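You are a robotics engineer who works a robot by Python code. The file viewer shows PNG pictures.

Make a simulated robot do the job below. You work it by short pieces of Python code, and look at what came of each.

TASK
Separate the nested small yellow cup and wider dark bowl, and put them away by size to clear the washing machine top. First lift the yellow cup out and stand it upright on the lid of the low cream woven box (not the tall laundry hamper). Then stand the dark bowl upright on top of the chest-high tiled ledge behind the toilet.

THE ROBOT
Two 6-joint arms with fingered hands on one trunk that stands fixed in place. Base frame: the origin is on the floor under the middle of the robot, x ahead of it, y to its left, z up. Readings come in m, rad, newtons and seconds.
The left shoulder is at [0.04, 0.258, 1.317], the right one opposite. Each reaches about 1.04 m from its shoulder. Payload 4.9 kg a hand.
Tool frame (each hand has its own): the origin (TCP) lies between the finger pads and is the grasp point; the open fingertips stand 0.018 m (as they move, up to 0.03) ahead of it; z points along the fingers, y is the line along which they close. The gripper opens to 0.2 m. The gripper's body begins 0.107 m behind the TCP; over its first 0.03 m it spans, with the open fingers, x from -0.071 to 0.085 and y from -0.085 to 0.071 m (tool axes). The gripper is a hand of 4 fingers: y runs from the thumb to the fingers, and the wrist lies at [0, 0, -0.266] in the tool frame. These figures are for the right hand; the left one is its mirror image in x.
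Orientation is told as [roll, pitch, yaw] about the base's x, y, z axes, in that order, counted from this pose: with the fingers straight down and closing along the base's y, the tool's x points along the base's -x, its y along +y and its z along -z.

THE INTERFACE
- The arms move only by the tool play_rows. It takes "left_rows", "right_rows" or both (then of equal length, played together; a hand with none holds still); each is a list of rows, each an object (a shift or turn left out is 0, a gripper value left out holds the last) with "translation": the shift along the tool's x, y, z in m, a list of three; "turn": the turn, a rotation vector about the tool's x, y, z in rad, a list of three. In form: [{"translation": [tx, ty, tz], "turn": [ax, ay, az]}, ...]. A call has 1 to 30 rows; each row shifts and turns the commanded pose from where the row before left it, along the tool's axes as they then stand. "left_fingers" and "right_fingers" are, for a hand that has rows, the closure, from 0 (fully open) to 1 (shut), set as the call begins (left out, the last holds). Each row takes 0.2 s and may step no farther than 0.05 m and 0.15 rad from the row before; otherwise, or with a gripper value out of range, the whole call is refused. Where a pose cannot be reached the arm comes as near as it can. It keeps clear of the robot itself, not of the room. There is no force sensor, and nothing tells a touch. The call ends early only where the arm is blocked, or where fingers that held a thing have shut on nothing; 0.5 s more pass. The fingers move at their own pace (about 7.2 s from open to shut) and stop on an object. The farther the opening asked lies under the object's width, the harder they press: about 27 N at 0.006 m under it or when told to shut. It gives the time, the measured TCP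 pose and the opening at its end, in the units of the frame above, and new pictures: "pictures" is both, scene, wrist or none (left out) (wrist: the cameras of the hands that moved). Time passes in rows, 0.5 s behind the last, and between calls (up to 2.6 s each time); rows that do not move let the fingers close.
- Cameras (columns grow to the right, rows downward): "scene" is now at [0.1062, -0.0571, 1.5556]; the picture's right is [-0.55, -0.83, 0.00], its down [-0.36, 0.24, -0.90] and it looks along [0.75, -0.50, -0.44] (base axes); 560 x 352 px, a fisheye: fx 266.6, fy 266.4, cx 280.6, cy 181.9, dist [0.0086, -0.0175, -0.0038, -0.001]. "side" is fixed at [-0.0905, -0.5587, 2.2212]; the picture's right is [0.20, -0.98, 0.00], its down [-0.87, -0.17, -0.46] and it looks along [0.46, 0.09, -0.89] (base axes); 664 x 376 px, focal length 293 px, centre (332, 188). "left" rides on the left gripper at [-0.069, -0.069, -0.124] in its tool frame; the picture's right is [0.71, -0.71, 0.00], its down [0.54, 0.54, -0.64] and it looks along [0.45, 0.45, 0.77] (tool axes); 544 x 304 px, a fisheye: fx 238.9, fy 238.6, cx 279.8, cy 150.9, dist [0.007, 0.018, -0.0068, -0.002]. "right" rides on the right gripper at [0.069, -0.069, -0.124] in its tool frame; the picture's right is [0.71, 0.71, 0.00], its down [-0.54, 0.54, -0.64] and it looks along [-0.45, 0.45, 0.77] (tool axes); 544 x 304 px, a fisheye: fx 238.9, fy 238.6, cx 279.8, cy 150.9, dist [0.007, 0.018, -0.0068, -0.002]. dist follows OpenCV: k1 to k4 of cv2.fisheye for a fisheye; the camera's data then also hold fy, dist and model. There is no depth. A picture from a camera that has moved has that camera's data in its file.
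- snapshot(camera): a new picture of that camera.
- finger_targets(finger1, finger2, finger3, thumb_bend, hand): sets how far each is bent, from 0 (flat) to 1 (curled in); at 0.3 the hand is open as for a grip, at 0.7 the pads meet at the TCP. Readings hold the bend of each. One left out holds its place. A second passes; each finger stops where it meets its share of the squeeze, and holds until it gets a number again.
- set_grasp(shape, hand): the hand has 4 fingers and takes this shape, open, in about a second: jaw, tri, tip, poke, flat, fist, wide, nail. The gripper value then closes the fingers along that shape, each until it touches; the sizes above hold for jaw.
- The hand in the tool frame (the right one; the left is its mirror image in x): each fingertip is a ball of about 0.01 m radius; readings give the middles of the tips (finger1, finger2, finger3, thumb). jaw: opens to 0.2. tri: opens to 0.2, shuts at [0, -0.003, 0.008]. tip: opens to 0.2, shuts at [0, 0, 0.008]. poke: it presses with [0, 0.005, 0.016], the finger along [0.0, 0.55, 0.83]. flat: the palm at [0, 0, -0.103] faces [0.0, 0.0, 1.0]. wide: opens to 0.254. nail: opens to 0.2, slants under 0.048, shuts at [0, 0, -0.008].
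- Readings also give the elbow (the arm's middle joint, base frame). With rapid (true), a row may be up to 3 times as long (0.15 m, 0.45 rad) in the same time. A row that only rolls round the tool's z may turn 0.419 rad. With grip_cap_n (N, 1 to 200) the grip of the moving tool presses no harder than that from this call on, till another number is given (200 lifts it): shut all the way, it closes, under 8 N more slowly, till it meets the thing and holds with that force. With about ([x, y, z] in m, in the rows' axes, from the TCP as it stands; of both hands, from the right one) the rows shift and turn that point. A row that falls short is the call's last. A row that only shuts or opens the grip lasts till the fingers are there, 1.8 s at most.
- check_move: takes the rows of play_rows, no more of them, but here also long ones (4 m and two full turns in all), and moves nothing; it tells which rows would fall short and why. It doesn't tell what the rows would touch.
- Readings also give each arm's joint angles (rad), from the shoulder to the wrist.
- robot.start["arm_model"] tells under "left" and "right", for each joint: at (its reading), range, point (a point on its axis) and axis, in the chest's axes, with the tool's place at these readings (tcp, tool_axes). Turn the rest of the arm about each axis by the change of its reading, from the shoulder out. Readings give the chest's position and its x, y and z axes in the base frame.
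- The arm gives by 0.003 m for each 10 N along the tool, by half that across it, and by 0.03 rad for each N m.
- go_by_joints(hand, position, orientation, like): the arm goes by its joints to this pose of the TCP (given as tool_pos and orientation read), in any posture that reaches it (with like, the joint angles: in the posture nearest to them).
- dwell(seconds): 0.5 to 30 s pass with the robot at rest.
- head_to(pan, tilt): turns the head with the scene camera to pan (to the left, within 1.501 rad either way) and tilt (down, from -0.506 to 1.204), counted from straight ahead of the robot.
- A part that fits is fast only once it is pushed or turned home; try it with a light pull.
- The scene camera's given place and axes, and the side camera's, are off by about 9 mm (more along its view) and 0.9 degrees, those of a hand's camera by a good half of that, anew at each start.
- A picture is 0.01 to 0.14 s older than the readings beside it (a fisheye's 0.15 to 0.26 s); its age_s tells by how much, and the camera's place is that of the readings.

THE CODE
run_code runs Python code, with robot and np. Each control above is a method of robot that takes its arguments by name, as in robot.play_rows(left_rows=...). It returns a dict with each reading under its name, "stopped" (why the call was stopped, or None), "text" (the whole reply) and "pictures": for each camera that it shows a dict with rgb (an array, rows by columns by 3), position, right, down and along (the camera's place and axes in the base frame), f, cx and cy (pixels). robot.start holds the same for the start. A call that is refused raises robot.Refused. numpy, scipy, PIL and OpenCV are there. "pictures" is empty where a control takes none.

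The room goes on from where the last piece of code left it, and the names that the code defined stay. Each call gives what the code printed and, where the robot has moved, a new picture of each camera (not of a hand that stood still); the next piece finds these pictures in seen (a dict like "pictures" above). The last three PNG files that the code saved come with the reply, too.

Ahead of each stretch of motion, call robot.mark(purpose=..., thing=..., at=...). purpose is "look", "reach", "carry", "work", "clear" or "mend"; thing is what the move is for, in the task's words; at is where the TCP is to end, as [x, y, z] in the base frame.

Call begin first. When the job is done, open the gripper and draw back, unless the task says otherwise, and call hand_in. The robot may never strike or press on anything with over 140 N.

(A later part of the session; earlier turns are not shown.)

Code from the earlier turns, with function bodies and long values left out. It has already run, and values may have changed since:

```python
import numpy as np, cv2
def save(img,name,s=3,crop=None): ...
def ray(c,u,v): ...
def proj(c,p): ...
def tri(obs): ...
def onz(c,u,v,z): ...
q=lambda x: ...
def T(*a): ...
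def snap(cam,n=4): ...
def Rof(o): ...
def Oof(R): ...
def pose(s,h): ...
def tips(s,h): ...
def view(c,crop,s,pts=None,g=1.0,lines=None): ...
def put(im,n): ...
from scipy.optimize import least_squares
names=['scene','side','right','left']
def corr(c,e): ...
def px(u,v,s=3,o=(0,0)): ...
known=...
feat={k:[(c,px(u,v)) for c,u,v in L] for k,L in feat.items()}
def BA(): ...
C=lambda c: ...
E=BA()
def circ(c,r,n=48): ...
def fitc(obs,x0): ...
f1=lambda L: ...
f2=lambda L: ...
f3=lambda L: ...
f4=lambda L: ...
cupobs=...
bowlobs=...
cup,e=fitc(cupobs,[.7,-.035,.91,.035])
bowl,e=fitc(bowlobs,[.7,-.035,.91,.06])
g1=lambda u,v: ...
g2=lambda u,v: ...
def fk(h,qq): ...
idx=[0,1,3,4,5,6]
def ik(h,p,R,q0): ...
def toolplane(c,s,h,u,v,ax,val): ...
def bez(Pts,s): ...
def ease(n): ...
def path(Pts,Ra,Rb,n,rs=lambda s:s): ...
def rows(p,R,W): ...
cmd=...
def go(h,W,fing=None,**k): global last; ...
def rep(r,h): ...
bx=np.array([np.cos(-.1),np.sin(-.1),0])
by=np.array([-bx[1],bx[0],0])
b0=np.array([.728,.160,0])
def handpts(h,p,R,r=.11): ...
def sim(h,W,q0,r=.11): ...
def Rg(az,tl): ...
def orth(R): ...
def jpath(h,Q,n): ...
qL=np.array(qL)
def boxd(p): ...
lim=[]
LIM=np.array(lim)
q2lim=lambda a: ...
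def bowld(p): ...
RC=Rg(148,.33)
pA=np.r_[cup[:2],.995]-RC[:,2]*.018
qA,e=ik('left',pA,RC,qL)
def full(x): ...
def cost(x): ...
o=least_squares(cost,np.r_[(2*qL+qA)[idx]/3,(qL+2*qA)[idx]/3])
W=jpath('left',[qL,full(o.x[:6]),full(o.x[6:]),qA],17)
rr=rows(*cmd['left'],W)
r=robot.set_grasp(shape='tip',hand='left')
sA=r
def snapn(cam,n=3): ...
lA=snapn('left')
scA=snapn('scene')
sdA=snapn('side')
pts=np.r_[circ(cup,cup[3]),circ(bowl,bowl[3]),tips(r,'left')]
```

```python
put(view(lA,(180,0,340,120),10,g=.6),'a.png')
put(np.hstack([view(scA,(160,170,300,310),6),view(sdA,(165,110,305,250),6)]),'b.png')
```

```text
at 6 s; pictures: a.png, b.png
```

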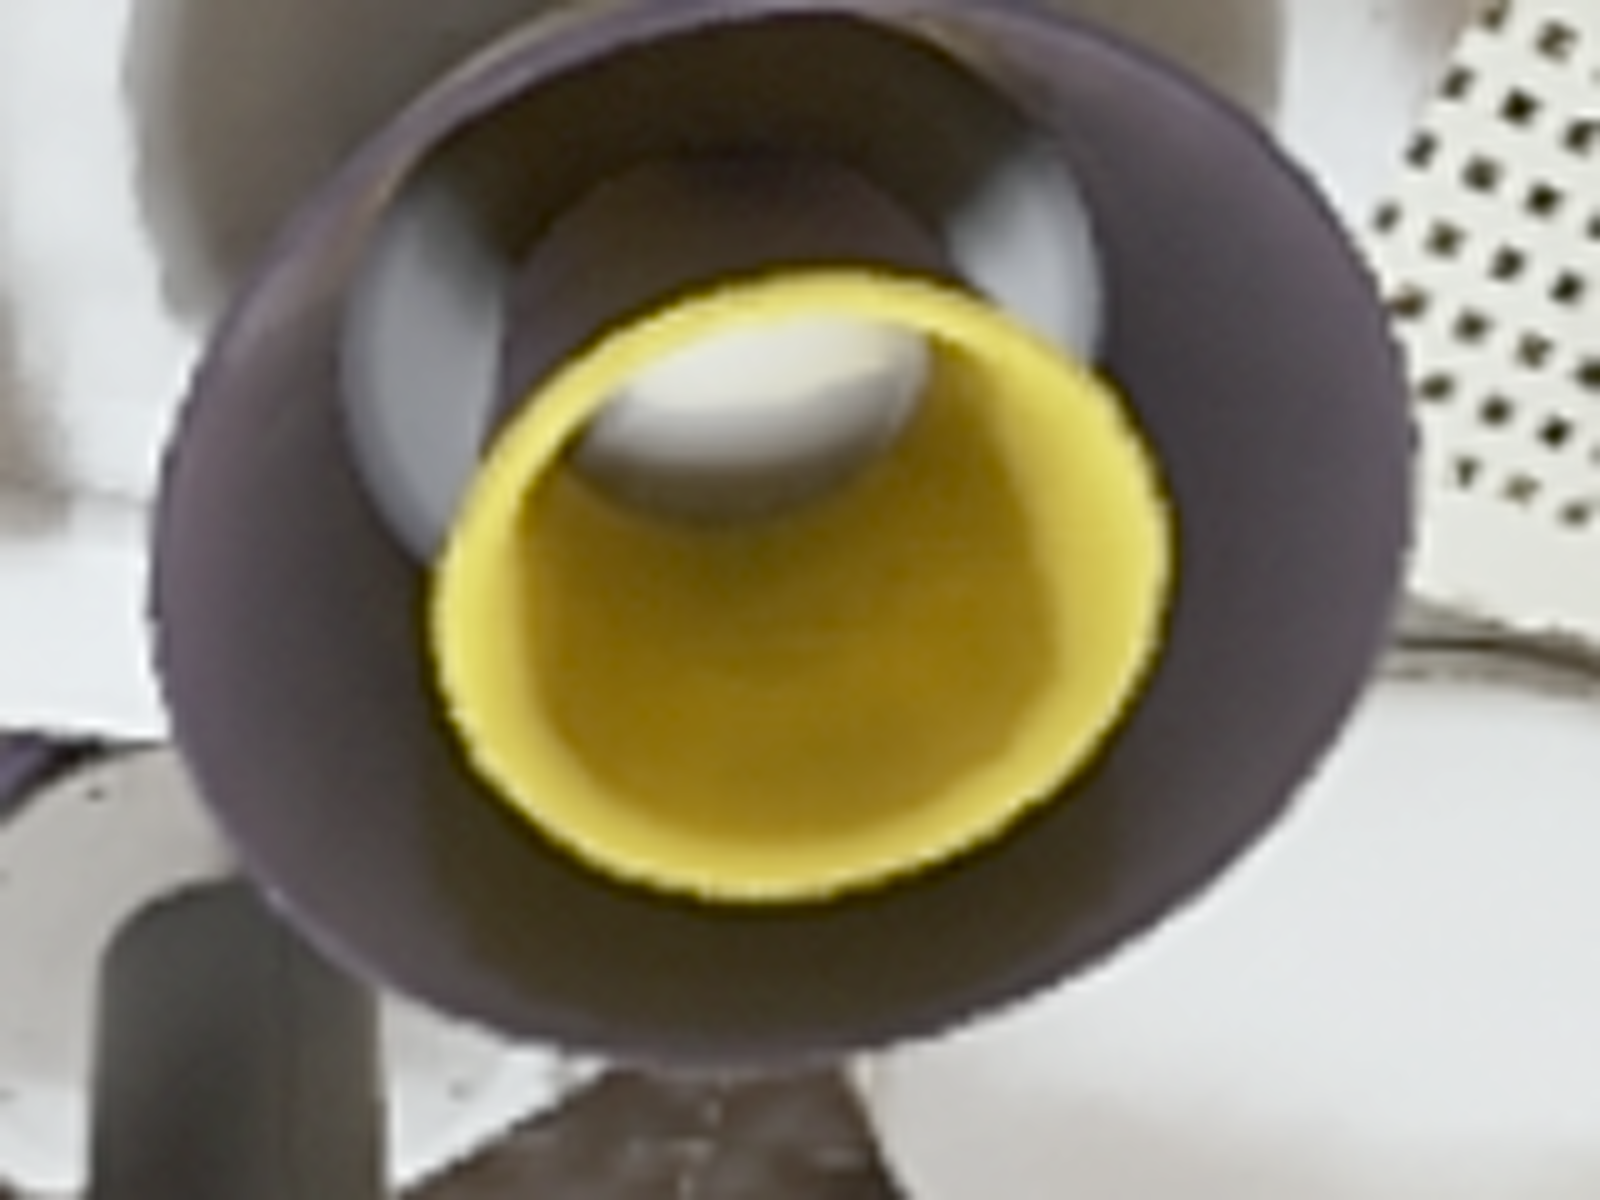

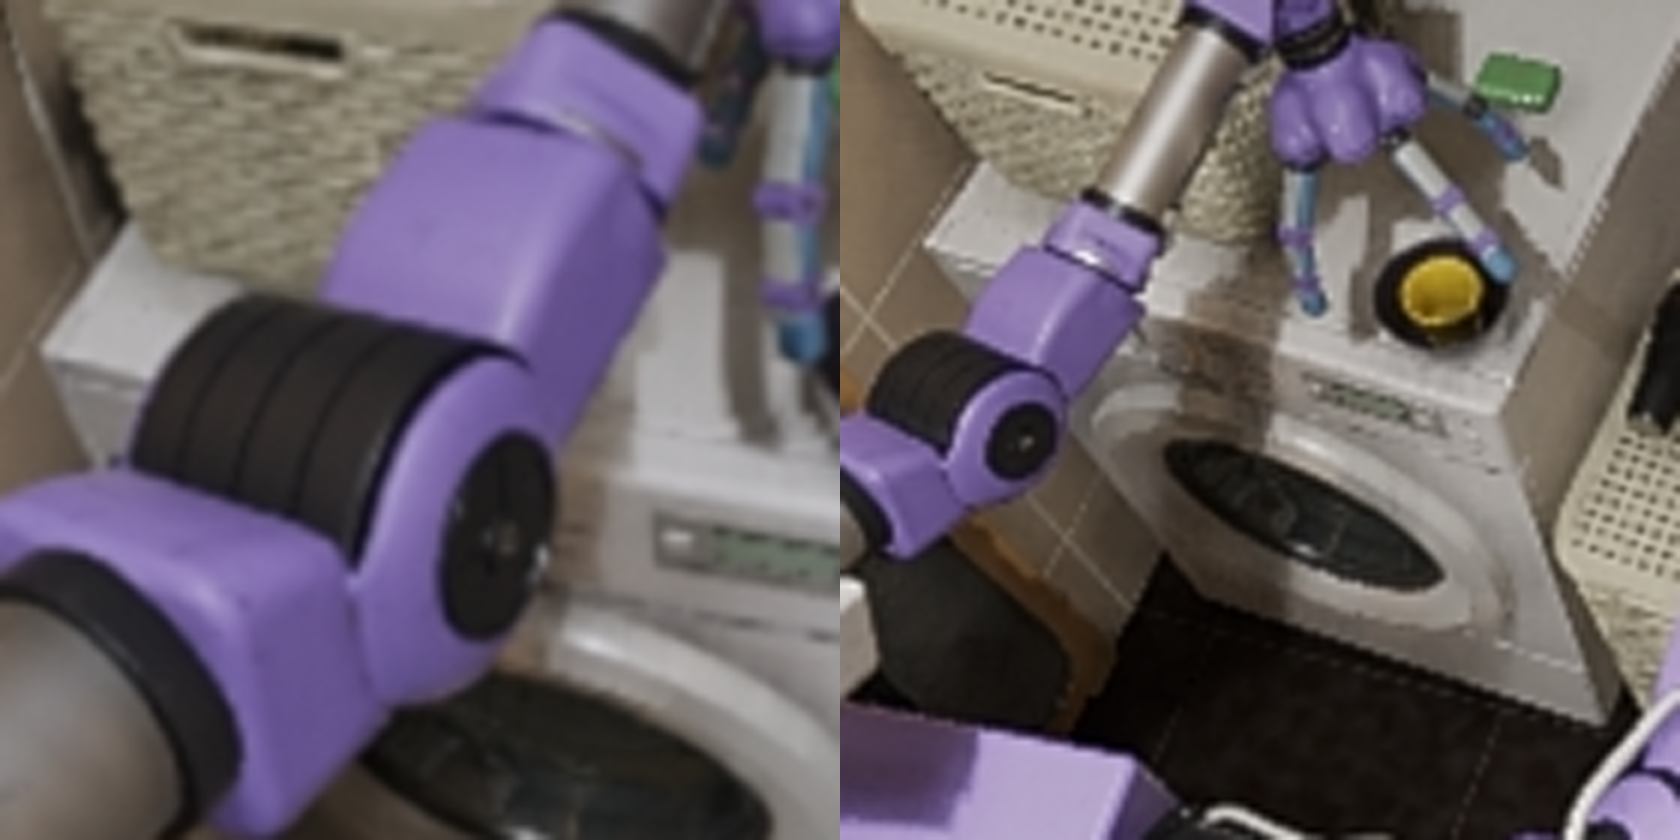

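```python
f5=lambda L:[px(u,v,10,(180,0)) for u,v in L]
cupobs.append((lA,f5([(432,610),(465,505),(540,395),(660,308),(830,270),(980,300),(1090,370),(1155,470),(1172,545),(1140,680),(1040,797),(900,874),(760,902),(620,875),(500,790),(447,700)])))
bowlobs.append((lA,f5([(150,590),(185,400),(280,235),(420,95),(1130,15),(1270,125),(1370,270),(1418,450),(1395,620),(1290,810),(1130,940),(930,1037),(740,1070),(520,1040),(350,965),(220,840),(165,720)])))
TA=tips(sA,'left')
known+=[(scA,TA[0],px(234,386,6,(240,130)),.7),(scA,TA[1],px(322,580,6,(240,130)),.7),(scA,TA[2],px(706,462,6,(240,130)),.7),
(sdA,TA[1],px(1132-840,543,6,(195,70)),.6),(sdA,TA[3],px(1337-840,390,6,(195,70)),.6),(sdA,TA[2],px(1502-840,267,6,(165,110)),.6),(lA,TA[2],px(1150,667),1)]
feat['wmfl']=[(lA,px(66,198)),(scA,px(43,352,6,(160,170))),(sdA,px(83,245,6,(165,110)))]
feat.pop('cup',None)
circles={'cup':[cupobs,cup],'bowl':[bowlobs,bowl]}
def BA(verbose=True):
    ks=list(feat);cs=list(circles)
    x0=np.r_[np.concatenate([E[n] for n in names]),np.concatenate([tri([(c,*p) for c,p in feat[k]])[0] for k in ks]),np.concatenate([circles[k][1] for k in cs])]
    n0=24+3*len(ks)
    def res(x):
        E={n:x[6*i:6*i+6] for i,n in enumerate(names)};r=[]
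        for n in names:
            f=1 if n in('scene','side') else .7
            r+=list(E[n]/(f*np.array([.005,.005,.009,.011,.011,.011])))
        cache={}
        def C(c):
            if id(c) not in cache: cache[id(c)]=corr(c,E[c['name']])
            return cache[id(c)]
        for c,p,uv,s in known: r+=list((proj(C(c),p)[0]-uv)/s)
        for i,k in enumerate(ks):
            for c,uv in feat[k]: r+=list((proj(C(c),x[24+3*i:27+3*i])[0]-uv)/.6)
        for i,k in enumerate(cs):
            y=x[n0+4*i:n0+4*i+4]
            for c,pts in circles[k][0]:
                cc=C(c)
                for u,v in pts:
                    d=ray(cc,u,v);t=(y[2]-cc['position'][2])/d[2];p=cc['position']+d*t
                    r.append((np.hypot(*(p[:2]-y[:2]))-y[3])/t*cc['f']/.8)
        return np.array(r)
    o=least_squares(res,x0,loss='soft_l1',f_scale=1.5,x_scale=.01,max_nfev=30)
    En={n:o.x[6*i:6*i+6] for i,n in enumerate(names)}
    for n in names: print(n,En[n].round(4))
    if verbose:
      for i,k in enumerate(ks): print(k,tri([(corr(c,En[c['name']]),*p) for c,p in feat[k]]))
      print(o.fun[24:24+2*len(known)].round(1))
    for i,k in enumerate(cs): circles[k][1]=o.x[n0+4*i:n0+4*i+4];print(k,circles[k][1].round(4))
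    return En
E=BA();cup=circles['cup'][1];bowl=circles['bowl'][1]
pts=np.r_[circ(cup,cup[3]),circ(bowl,bowl[3]),circ(bowl,bowl[3]-.003),circ([*bowl[:2],.85],.043),circ([*cup[:2],.85],.026)]
put(view(C(lA),(180,0,340,120),10,pts,g=.6),'a.png')
```

```text
scene [ 0.0006 -0.0026  0.0008 -0.0118 -0.0036  0.0079]
side [ 0.0052 -0.0018 -0.011   0.0018 -0.001   0.0028]
right [ 0.0005 -0.0018  0.0128  0.0121  0.0137  0.    ]
left [-0.0001  0.0088  0.0072  0.0038 -0.0095 -0.0099]
soap (array([ 0.9803, -0.0158,  0.8616]), [[-0.2, 0.4], [0.2, -0.0], [0.2, 0.3], [0.2, 0.1]])
wmbr (array([ 1.2162, -0.1683,  0.8389]), [[-0.4, 0.0], [0.3, 0.5], [-0.0, 0.3], [-0.0, -0.2]])
wmfr (array([ 0.624 , -0.0948,  0.838 ]), [[-0.3, -1.3], [-0.7, -0.0], [-0.6, -0.4], [0.1, 0.9]])
valve (array([1.3242, 0.1142, 1.0754]), [[-0.2, 0.4], [0.3, -0.6], [0.6, -0.4], [0.4, -0.1]])
umb (array([ 1.2245, -0.3245,  1.0004]), [[-0.5, -0.1], [0.2, 0.2], [0.1, 0.3], [0.3, 0.3]])
red (array([0.8588, 0.5575, 1.5053]), [[-0.5, -0.1], [0.5, 0.1]])
ledgeb (array([ 0.9556, -0.814 ,  1.2544]), [[-0.0, -0.0], [0.0, 0.0]])
seam (array([ 0.6107, -0.7913,  1.2524]), [[0.0, 0.2], [0.0, 0.1], [0.0, -0.4]])
floorc (array([ 0.9342, -0.8013,  0.0466]), [[0.1, 0.8], [0.0, -1.5], [-0.0, -0.7]])
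wmfloor (array([ 0.6048, -0.0979,  0.0523]), [[-0.0, -0.3], [-0.2, 0.0], [-0.2, -0.3]])
flush (array([ 0.3384, -0.7661,  1.1053]), [[0.3, 0.3], [0.0, -0.3]])
wmfl (array([0.6504, 0.4191, 0.8563]), [[-51.1, 25.4], [12.8, 8.5], [8.3, 6.8]])
[-0.5  0.2  0.4  1.4 -0.6 -1.2  0.  -2.2 -0.6  1.1 -0.9  0.7 -1.1 -0.6
  0.3 -1.6  0.6  0.3  0.3  0.4 -1.4  0.2 -0.8  0.7 -0.5 -1.1  0.1 -2.5
 -0.8  0.3 -0.1 -0.6 -0.6  0.1  1.1  0.3 -0.2 -0.8 -0.9  0.1 -0.7 -0.6
 -0.9 -0.5  0.6 -0.3  1.3 -1.   1.2  0.1 -0.5 -0.2  1.2  0.4  3.8  2.3]
cup [ 0.6957 -0.0344  0.9132  0.0355]
bowl [ 0.6966 -0.0341  0.9111  0.0617]
at 6 s; pictures: a.png
```

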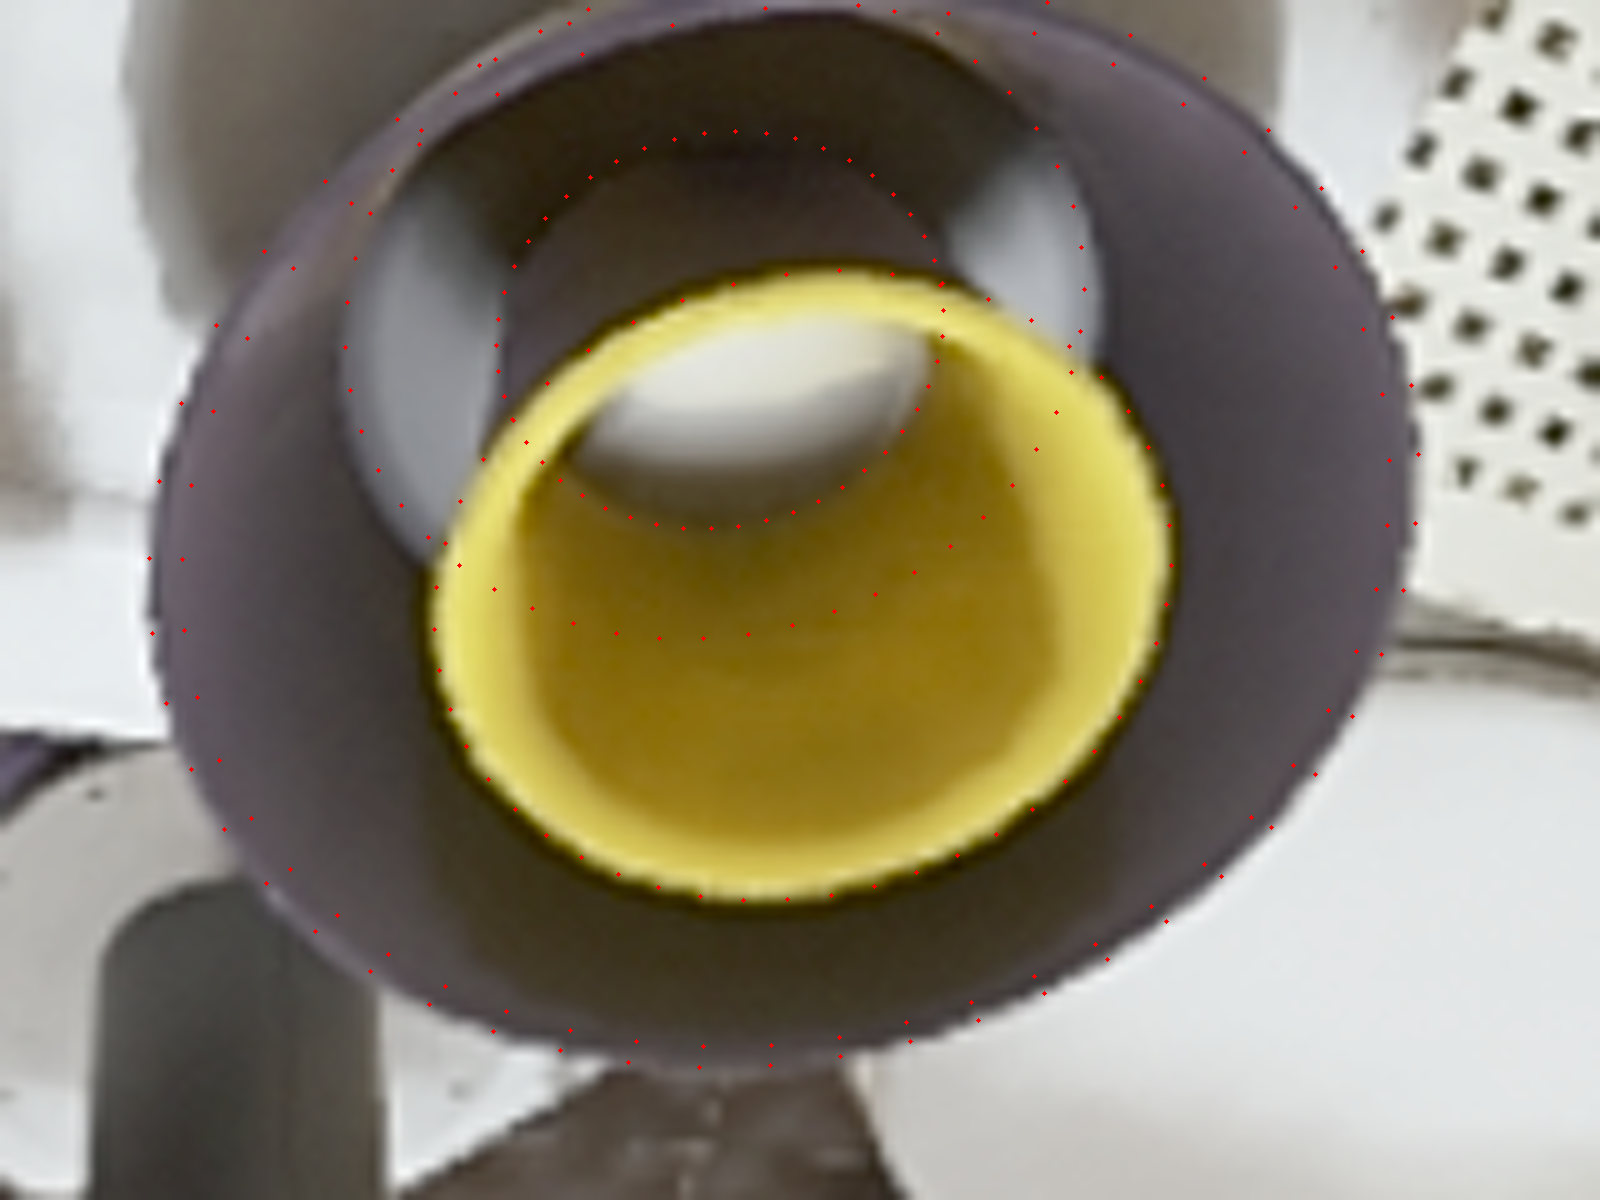

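```python
feat['wmfl']=feat['wmfl'][1:]
E=BA(False);cup=circles['cup'][1];bowl=circles['bowl'][1]
print(tri([(C(c),*p) for c,p in feat['wmfl']]))
ctr=(cup[:2]+bowl[:2])/2
pB=np.r_[ctr+[0,.001],.938]-RC[:,2]*.018
W=path([cmd['left'][0],pB],RC,RC,20)
print(robot.check_move(left_rows=rows(*cmd['left'],W+[(pB-[0,0,.04],RC)]))['text'])
r=go('left',W,fing=.62);sB=r
lB=snapn('left');scB=snapn('scene');sdB=snapn('side')
sB=robot.snapshot(camera='left');rep(sB,'left')
pts=np.r_[circ(cup,cup[3]),circ(bowl,bowl[3]),tips(sB,'left')]
put(view(C(lB),(120,0,440,220),5,pts,g=.7),'a.png')
put(np.hstack([view(C(scB),(278,185,348,255),12,pts),view(C(sdB),(230,115,300,185),12,pts)]),'b.png')
```

```text
scene [ 0.0002 -0.0021  0.0007 -0.0105 -0.0027  0.0086]
side [ 0.0056 -0.0013 -0.0115  0.0021 -0.0012  0.0035]
right [ 0.0006 -0.0019  0.0128  0.0114  0.0133 -0.0002]
left [-0.0029  0.0082  0.0075  0.0005  0.0042 -0.0042]
cup [ 0.6959 -0.035   0.9141  0.0354]
bowl [ 0.6968 -0.0348  0.912   0.0615]
(array([0.6892, 0.4902, 0.8493]), [[-0.2, -0.1], [0.1, 0.1]])
every row is in reach
left fingertips at the last pose, as now bent (base frame): [[0.773, 0.088, 0.878], [0.605, 0.027, 0.907], [0.629, -0.141, 0.971], [0.791, -0.09, 0.907]]
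stopped None t 10.7 pos [ 0.6994 -0.0298  0.9543] ori [0.001, 0.334, 1.011] err [-0.     -0.0008 -0.0007] [-0.003  0.003 -0.002]
 gap 0.0763 [0.0, 0.55, 0.0, 0.55] [[-0.145, -0.0003, -0.0117], [-0.0006, 0.048, 0.0081], [0.1451, -0.0003, -0.0113], [0.0, -0.0482, 0.0078]] q [1.031, -0.311, 0.0, 0.71, 2.433, 2.354, -1.122]
Traceback (most recent call last):
  File "code17", line 11, in <module>
    sB=robot.snapshot(camera='left');rep(sB,'left')
                                     ~~~^^^^^^^^^^^
  File "code9", line 23, in rep
    p,R=pose(r,h)
        ~~~~^^^^^
  File "code4", line 9, in pose
    def pose(s,h): return np.array(s[h+'_tool_pos']),Rof(s[h+'_orientation'])
                                   ~^^^^^^^^^^^^^^^
KeyError: 'left_tool_pos'
at 11 s; pictures: scene, left, side
```

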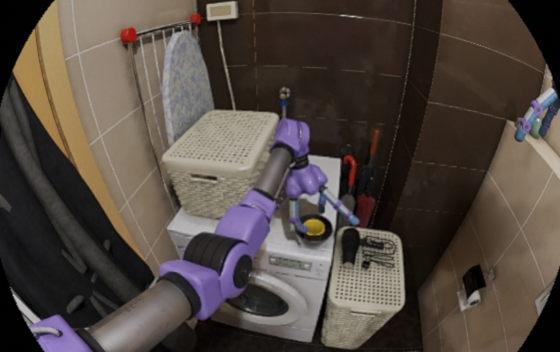

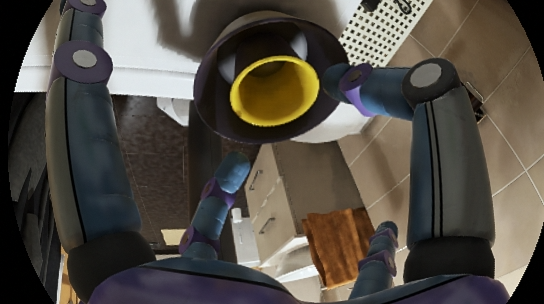

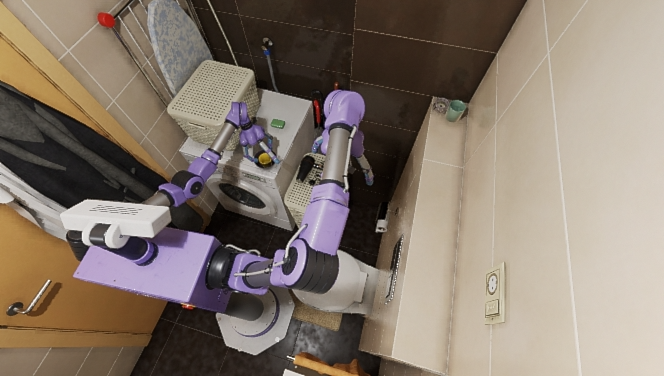

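```python
sB=r
pts=np.r_[circ(cup,cup[3]),circ(bowl,bowl[3]),tips(sB,'left')]
put(view(C(lB),(150,0,470,290),5,pts,g=.6),'a.png')
put(np.hstack([view(C(scB),(278,185,348,255),12,pts),view(C(sdB),(230,115,300,185),12,pts)]),'b.png')
put(view(lB,(185,5,365,200),8,g=.55),'c.png')
```

```text
at 11 s; pictures: a.png, b.png, c.png
```

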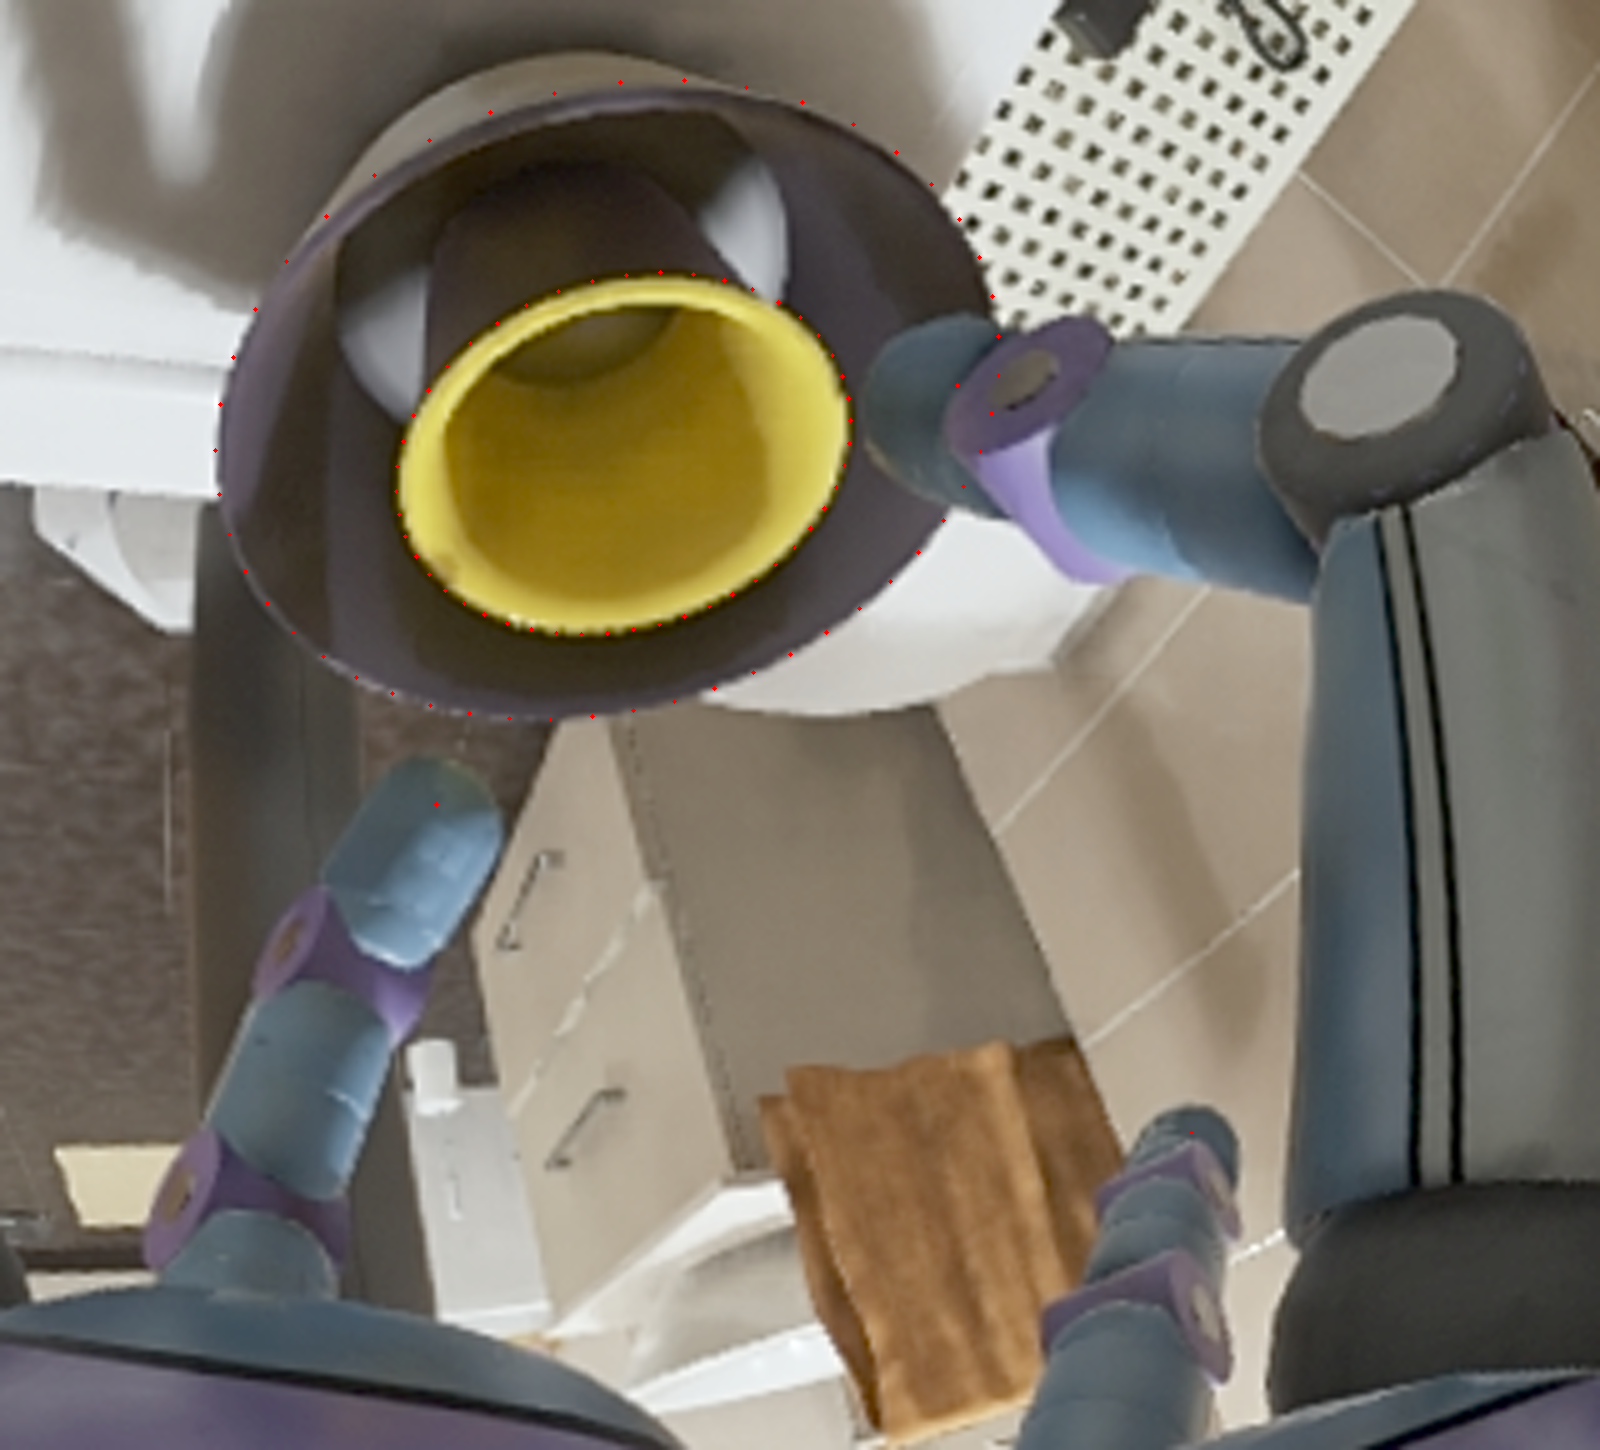

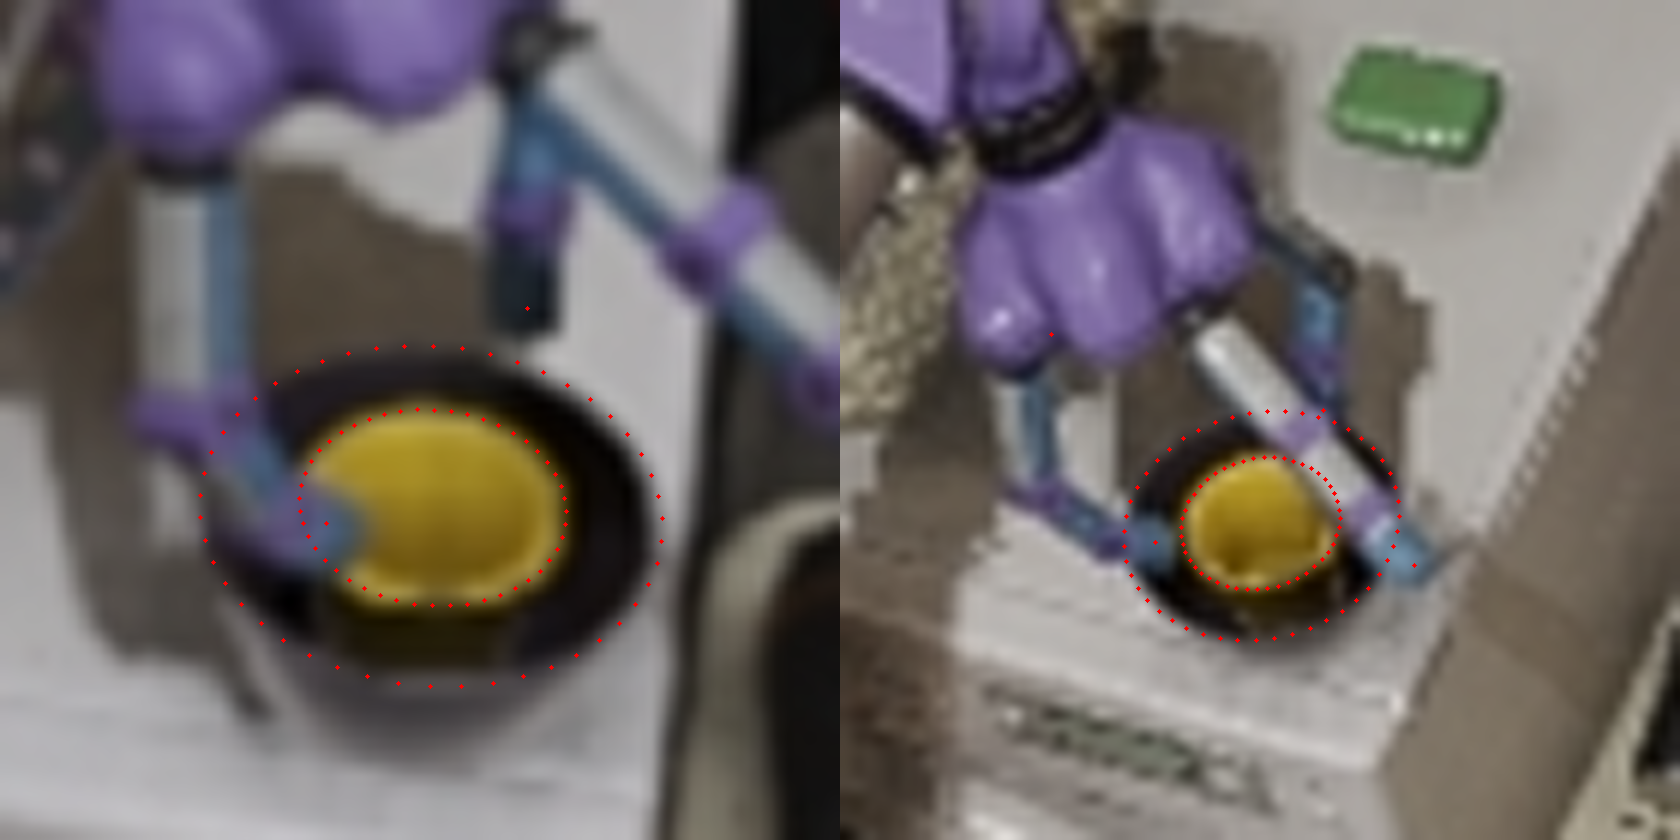

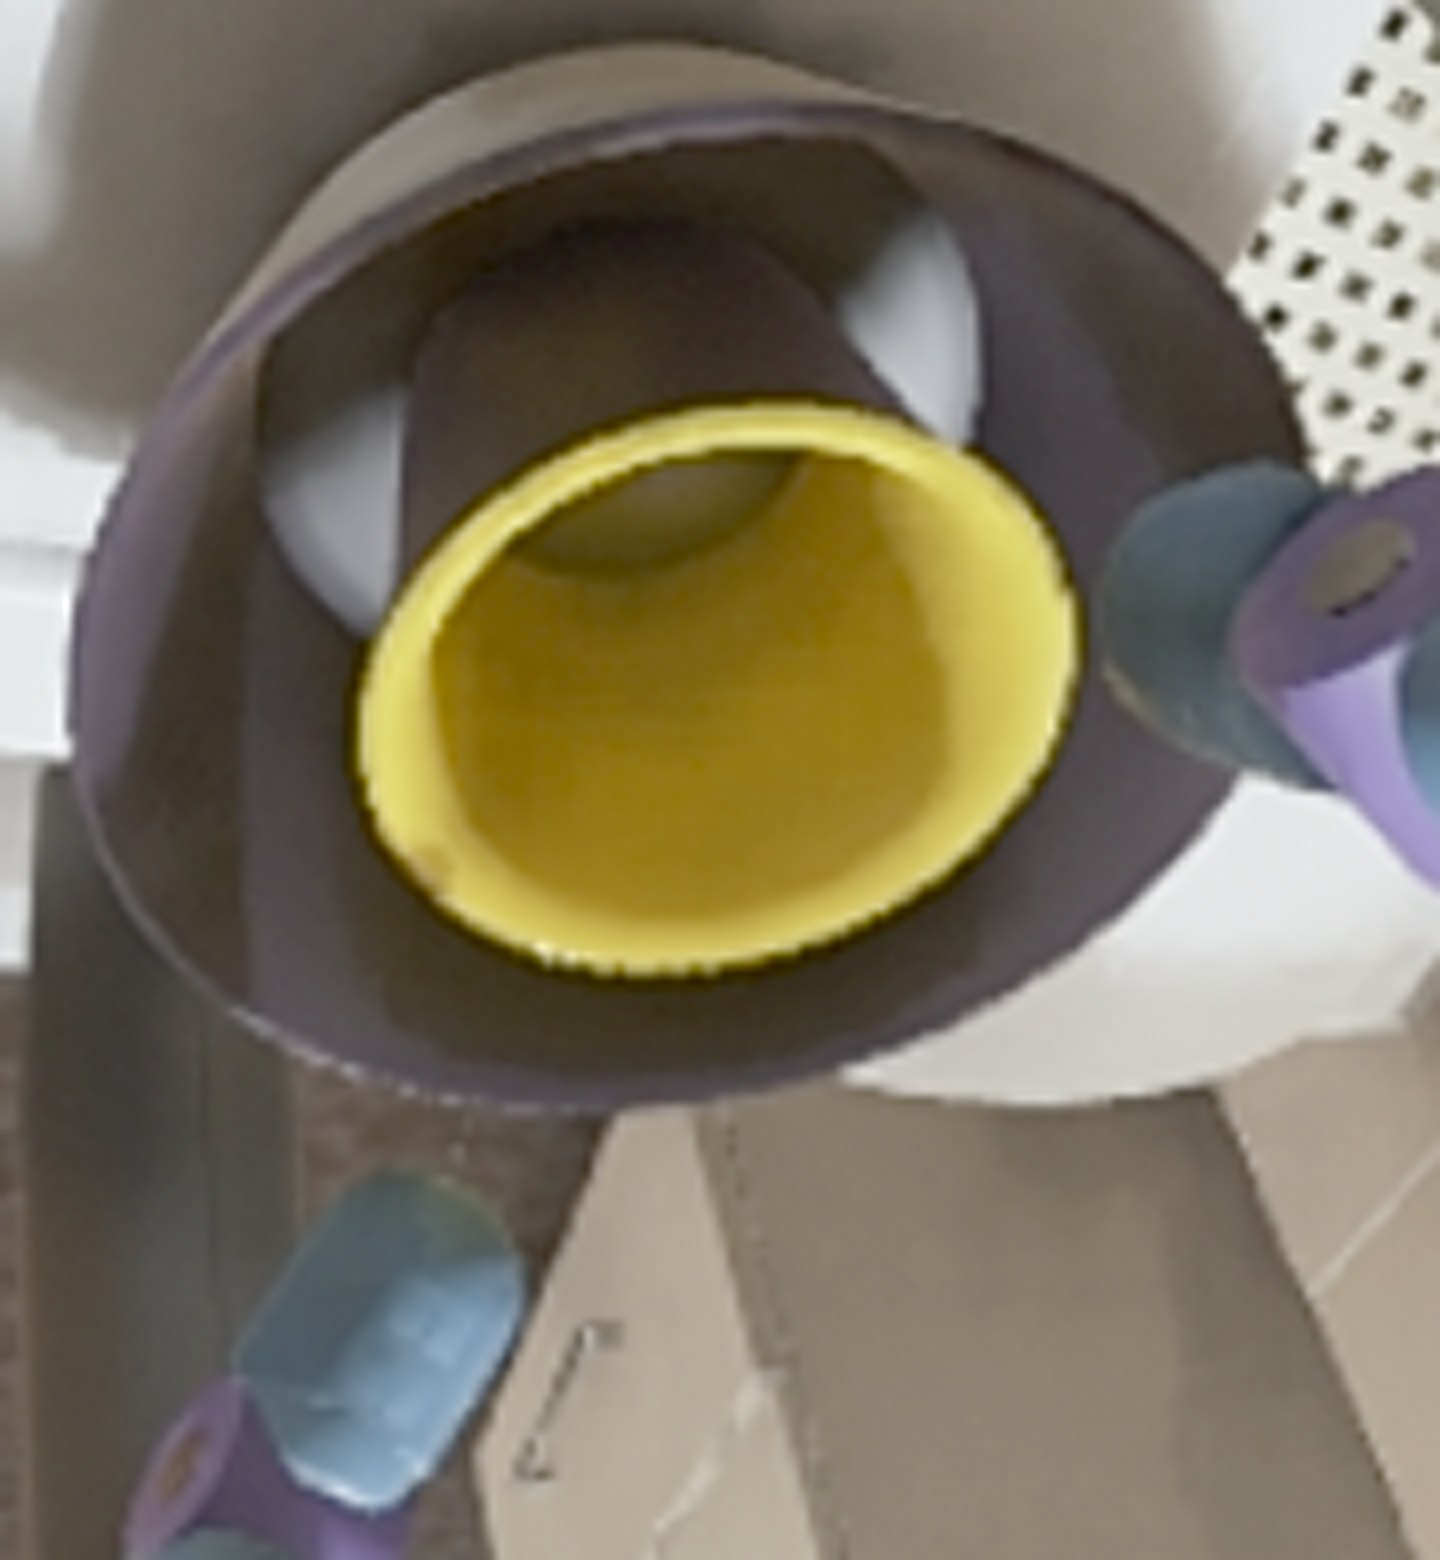

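```python
f6=lambda L:[px(u,v,8,(185,5)) for u,v in L]
cupobs.append((lB,f6([(358,740),(378,635),(450,540),(560,455),(680,410),(790,398),(900,415),(990,465),(1055,555),(1080,645),(1050,760),(970,865),(850,937),(670,975),(540,960),(430,890),(375,815)])))
bowlobs.append((lB,f6([(67,680),(90,540),(160,405),(300,258),(450,170),(600,120),(780,100),(960,120),(1100,182),(1220,290),(1295,415),(1200,835),(1100,935),(960,1022),(850,1067),(420,1097),(240,1020),(130,900),(80,790)])))
TB=tips(sB,'left')
known+=[(lB,TB[1],f6([(425,1265)])[0],1),(lB,TB[3],f6([(1245,610)])[0],1.2)]
E=BA(False);cup=circles['cup'][1];bowl=circles['bowl'][1]
print(fitc(cupobs[-2:],cup),fitc(bowlobs[-2:],bowl))
for u,v in[(1378,375),(1025,380)]: print('thumb',toolplane(lB,sB,'left',*px(u,v,5,(150,0)),0,-.013))
for u,v in[(180,1192),(290,940)]: print('f2',toolplane(lB,sB,'left',*px(u,v,5,(150,0)),0,-.012))
print(TB,(TB[1]+TB[3])/2, fk('left',sB['left_joint angles'])[0],cmd['left'][0])
for u,v in [(780,135),(600,155),(450,200)]:
    p=onz(C(lB),*f6([(u,v)])[0],bowl[2]);print('bowl inner',np.hypot(*(p[:2]-bowl[:2])))
print('floor',fitc([(lB,f6([(260,480),(300,580),(360,635),(980,350),(965,440),(945,225),(258,370)])),(lA,f5([(338,350),(370,490),(425,560),(1103,290),(1080,190),(365,240)]))],[.697,-.035,.85,.043]))
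pts=np.r_[circ(cup,cup[3]),circ(bowl,bowl[3]),TB,circ([*bowl[:2],.848],.046),circ([*cup[:2],.852],.025)]
put(view(C(lB),(185,5,365,200),8,pts,g=.55),'c.png')
```

```text
scene [ 0.0002 -0.0021  0.0006 -0.0103 -0.0029  0.0087]
side [ 0.0056 -0.0011 -0.0117  0.0023 -0.0012  0.0034]
right [ 0.0006 -0.002   0.0128  0.0111  0.0131 -0.0003]
left [-0.0026  0.0066  0.0071 -0.0031  0.0027 -0.0057]
cup [ 0.6965 -0.035   0.9137  0.0353]
bowl [ 0.6971 -0.0345  0.9118  0.0613]
(array([ 0.6971, -0.0347,  0.9144,  0.0351]), np.float64(0.4565432483637596)) (array([ 0.6973, -0.0344,  0.9121,  0.0613]), np.float64(0.5540655164209667))
thumb [-0.013  -0.078  -0.0552]
thumb [-0.013  -0.0569 -0.0249]
f2 [-0.012   0.0771 -0.0524]
f2 [-0.012   0.062  -0.0171]
[[ 0.77444281  0.08936234  0.91781859]
 [ 0.65761903 -0.00606347  0.94649627]
 [ 0.62883865 -0.14298429  1.01254261]
 [ 0.73887007 -0.05757083  0.94688551]] [ 0.69824455 -0.03181715  0.94669089] [ 0.69979725 -0.02872569  0.95447336] [ 0.69940748 -0.02896759  0.95502876]
bowl inner 0.058079775692190555
bowl inner 0.058326371470930345
bowl inner 0.05915688576514489
floor (array([ 0.6962, -0.0356,  0.8555,  0.0435]), np.float64(0.24634272490454098))
at 11 s; pictures: c.png
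```

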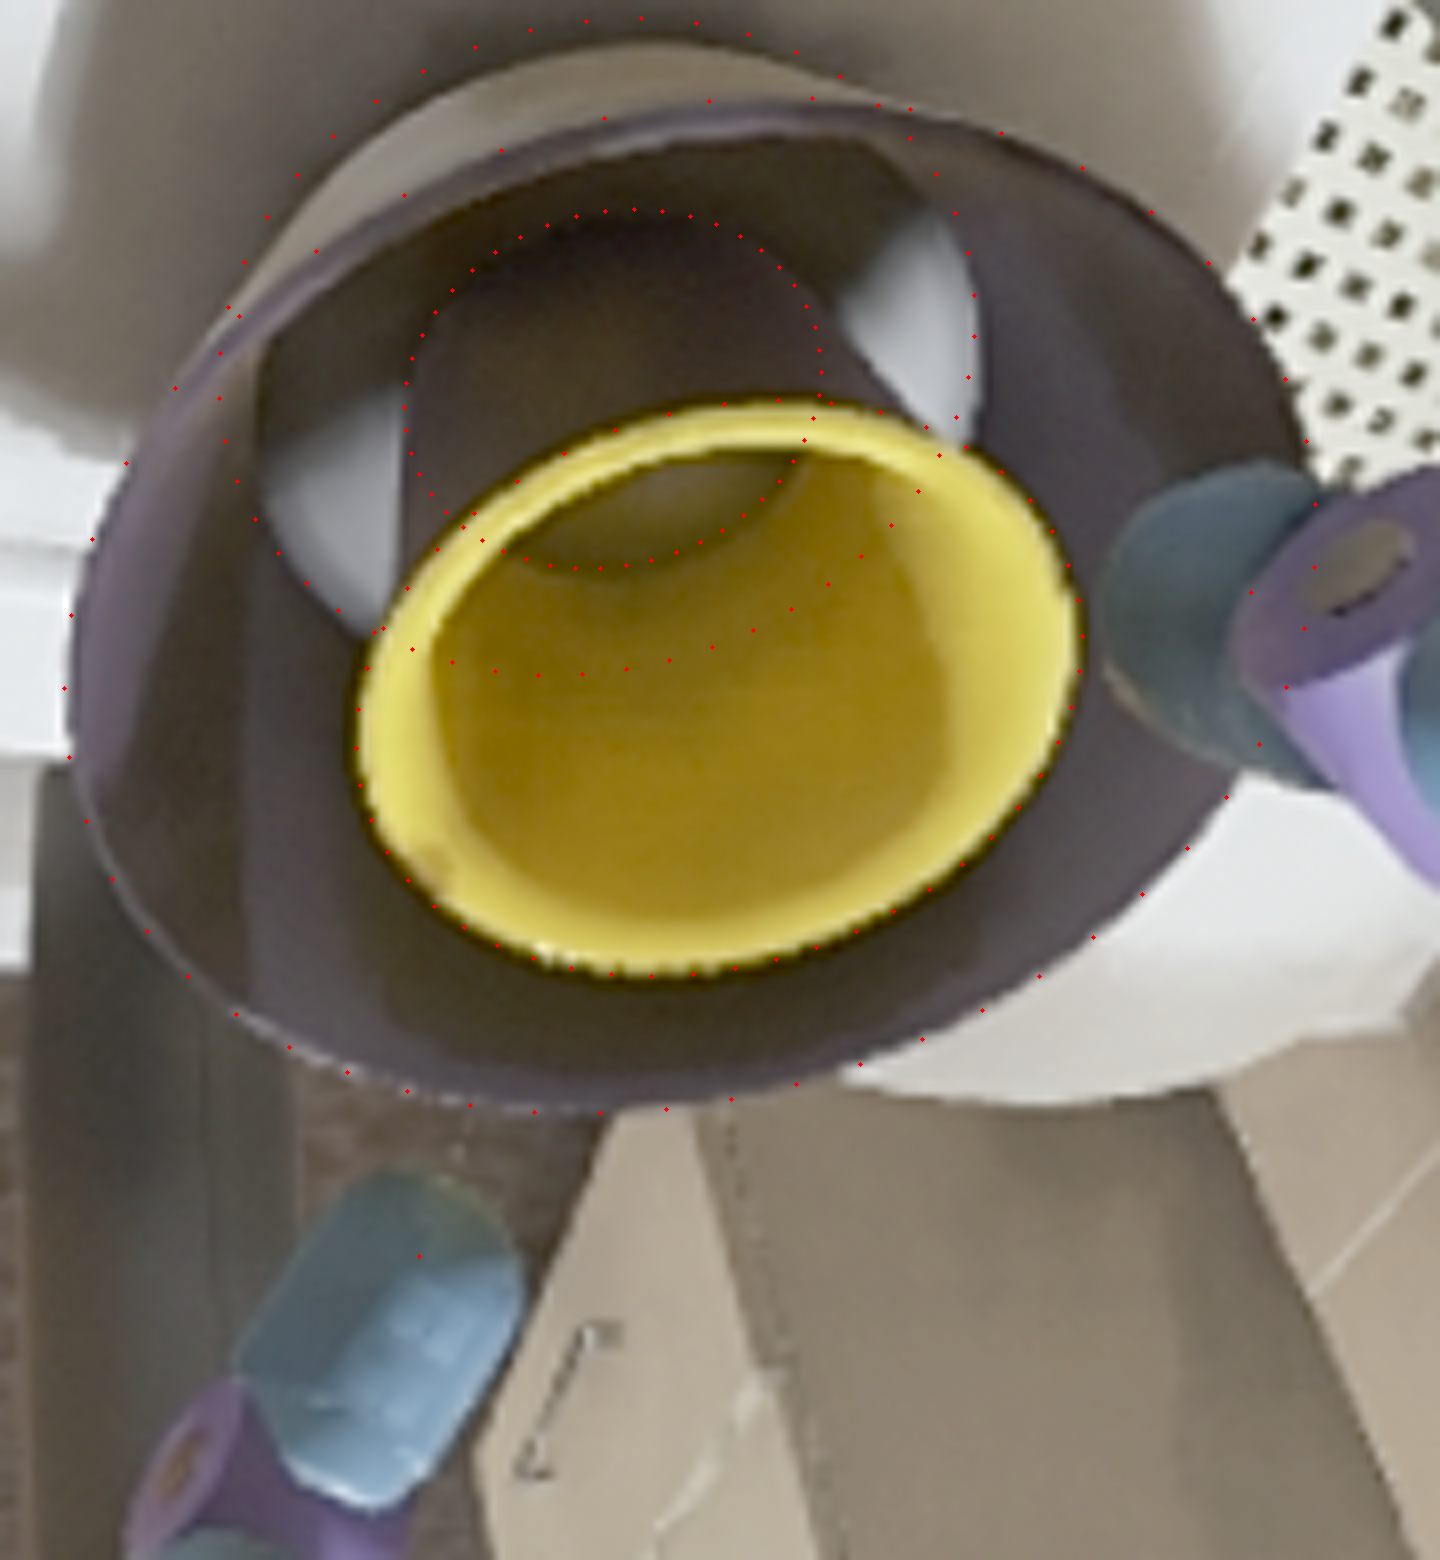

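```python
mid=(TB[1]+TB[3])/2
pC=cmd['left'][0]+np.array([.6968,-.0348,.908])-mid
p0=cmd['left'][0]
robot.mark(purpose="reach",thing="yellow cup",at=pC.tolist())
r=go('left',path([p0,np.r_[pC[:2],p0[2]-.015],np.r_[pC[:2],pC[2]+.008],pC],RC,RC,8),fing=.638);sC=r
lC=snapn('left');scC=snapn('scene');sdC=snapn('side')
TC=tips(r,'left');print(TC,(TC[1]+TC[3])/2)
pts=np.r_[circ(cup,cup[3]),circ(bowl,bowl[3]),TC]
put(view(C(lC),(170,20,400,220),7,pts,g=.55),'a.png')
put(np.hstack([view(C(scC),(278,185,348,255),12,pts),view(C(sdC),(230,115,300,185),12,pts)]),'b.png')
```

```text
stopped None t 12.7 pos [ 0.6985 -0.0316  0.917 ] ori [0.003, 0.334, 1.011] err [0.0005 0.0004 0.0007] [-0.002  0.005 -0.002]
 gap 0.0709 [0.0, 0.56, 0.0, 0.56] [[-0.1463, -0.0002, -0.013], [0.0013, 0.0441, 0.0074], [0.1456, 0.0002, -0.013], [0.0003, -0.0453, 0.008]] q [1.016, -0.309, 0.0, 0.644, 2.513, 2.222, -1.052]
[[ 0.77435962  0.08900266  0.88132024]
 [ 0.65919532 -0.01123017  0.91056013]
 [ 0.62758368 -0.14446129  0.97701337]
 [ 0.73529826 -0.05814226  0.90941208]] [ 0.69724679 -0.03468622  0.9099861 ]
at 13 s; pictures: scene, left, side, a.png, b.png
```

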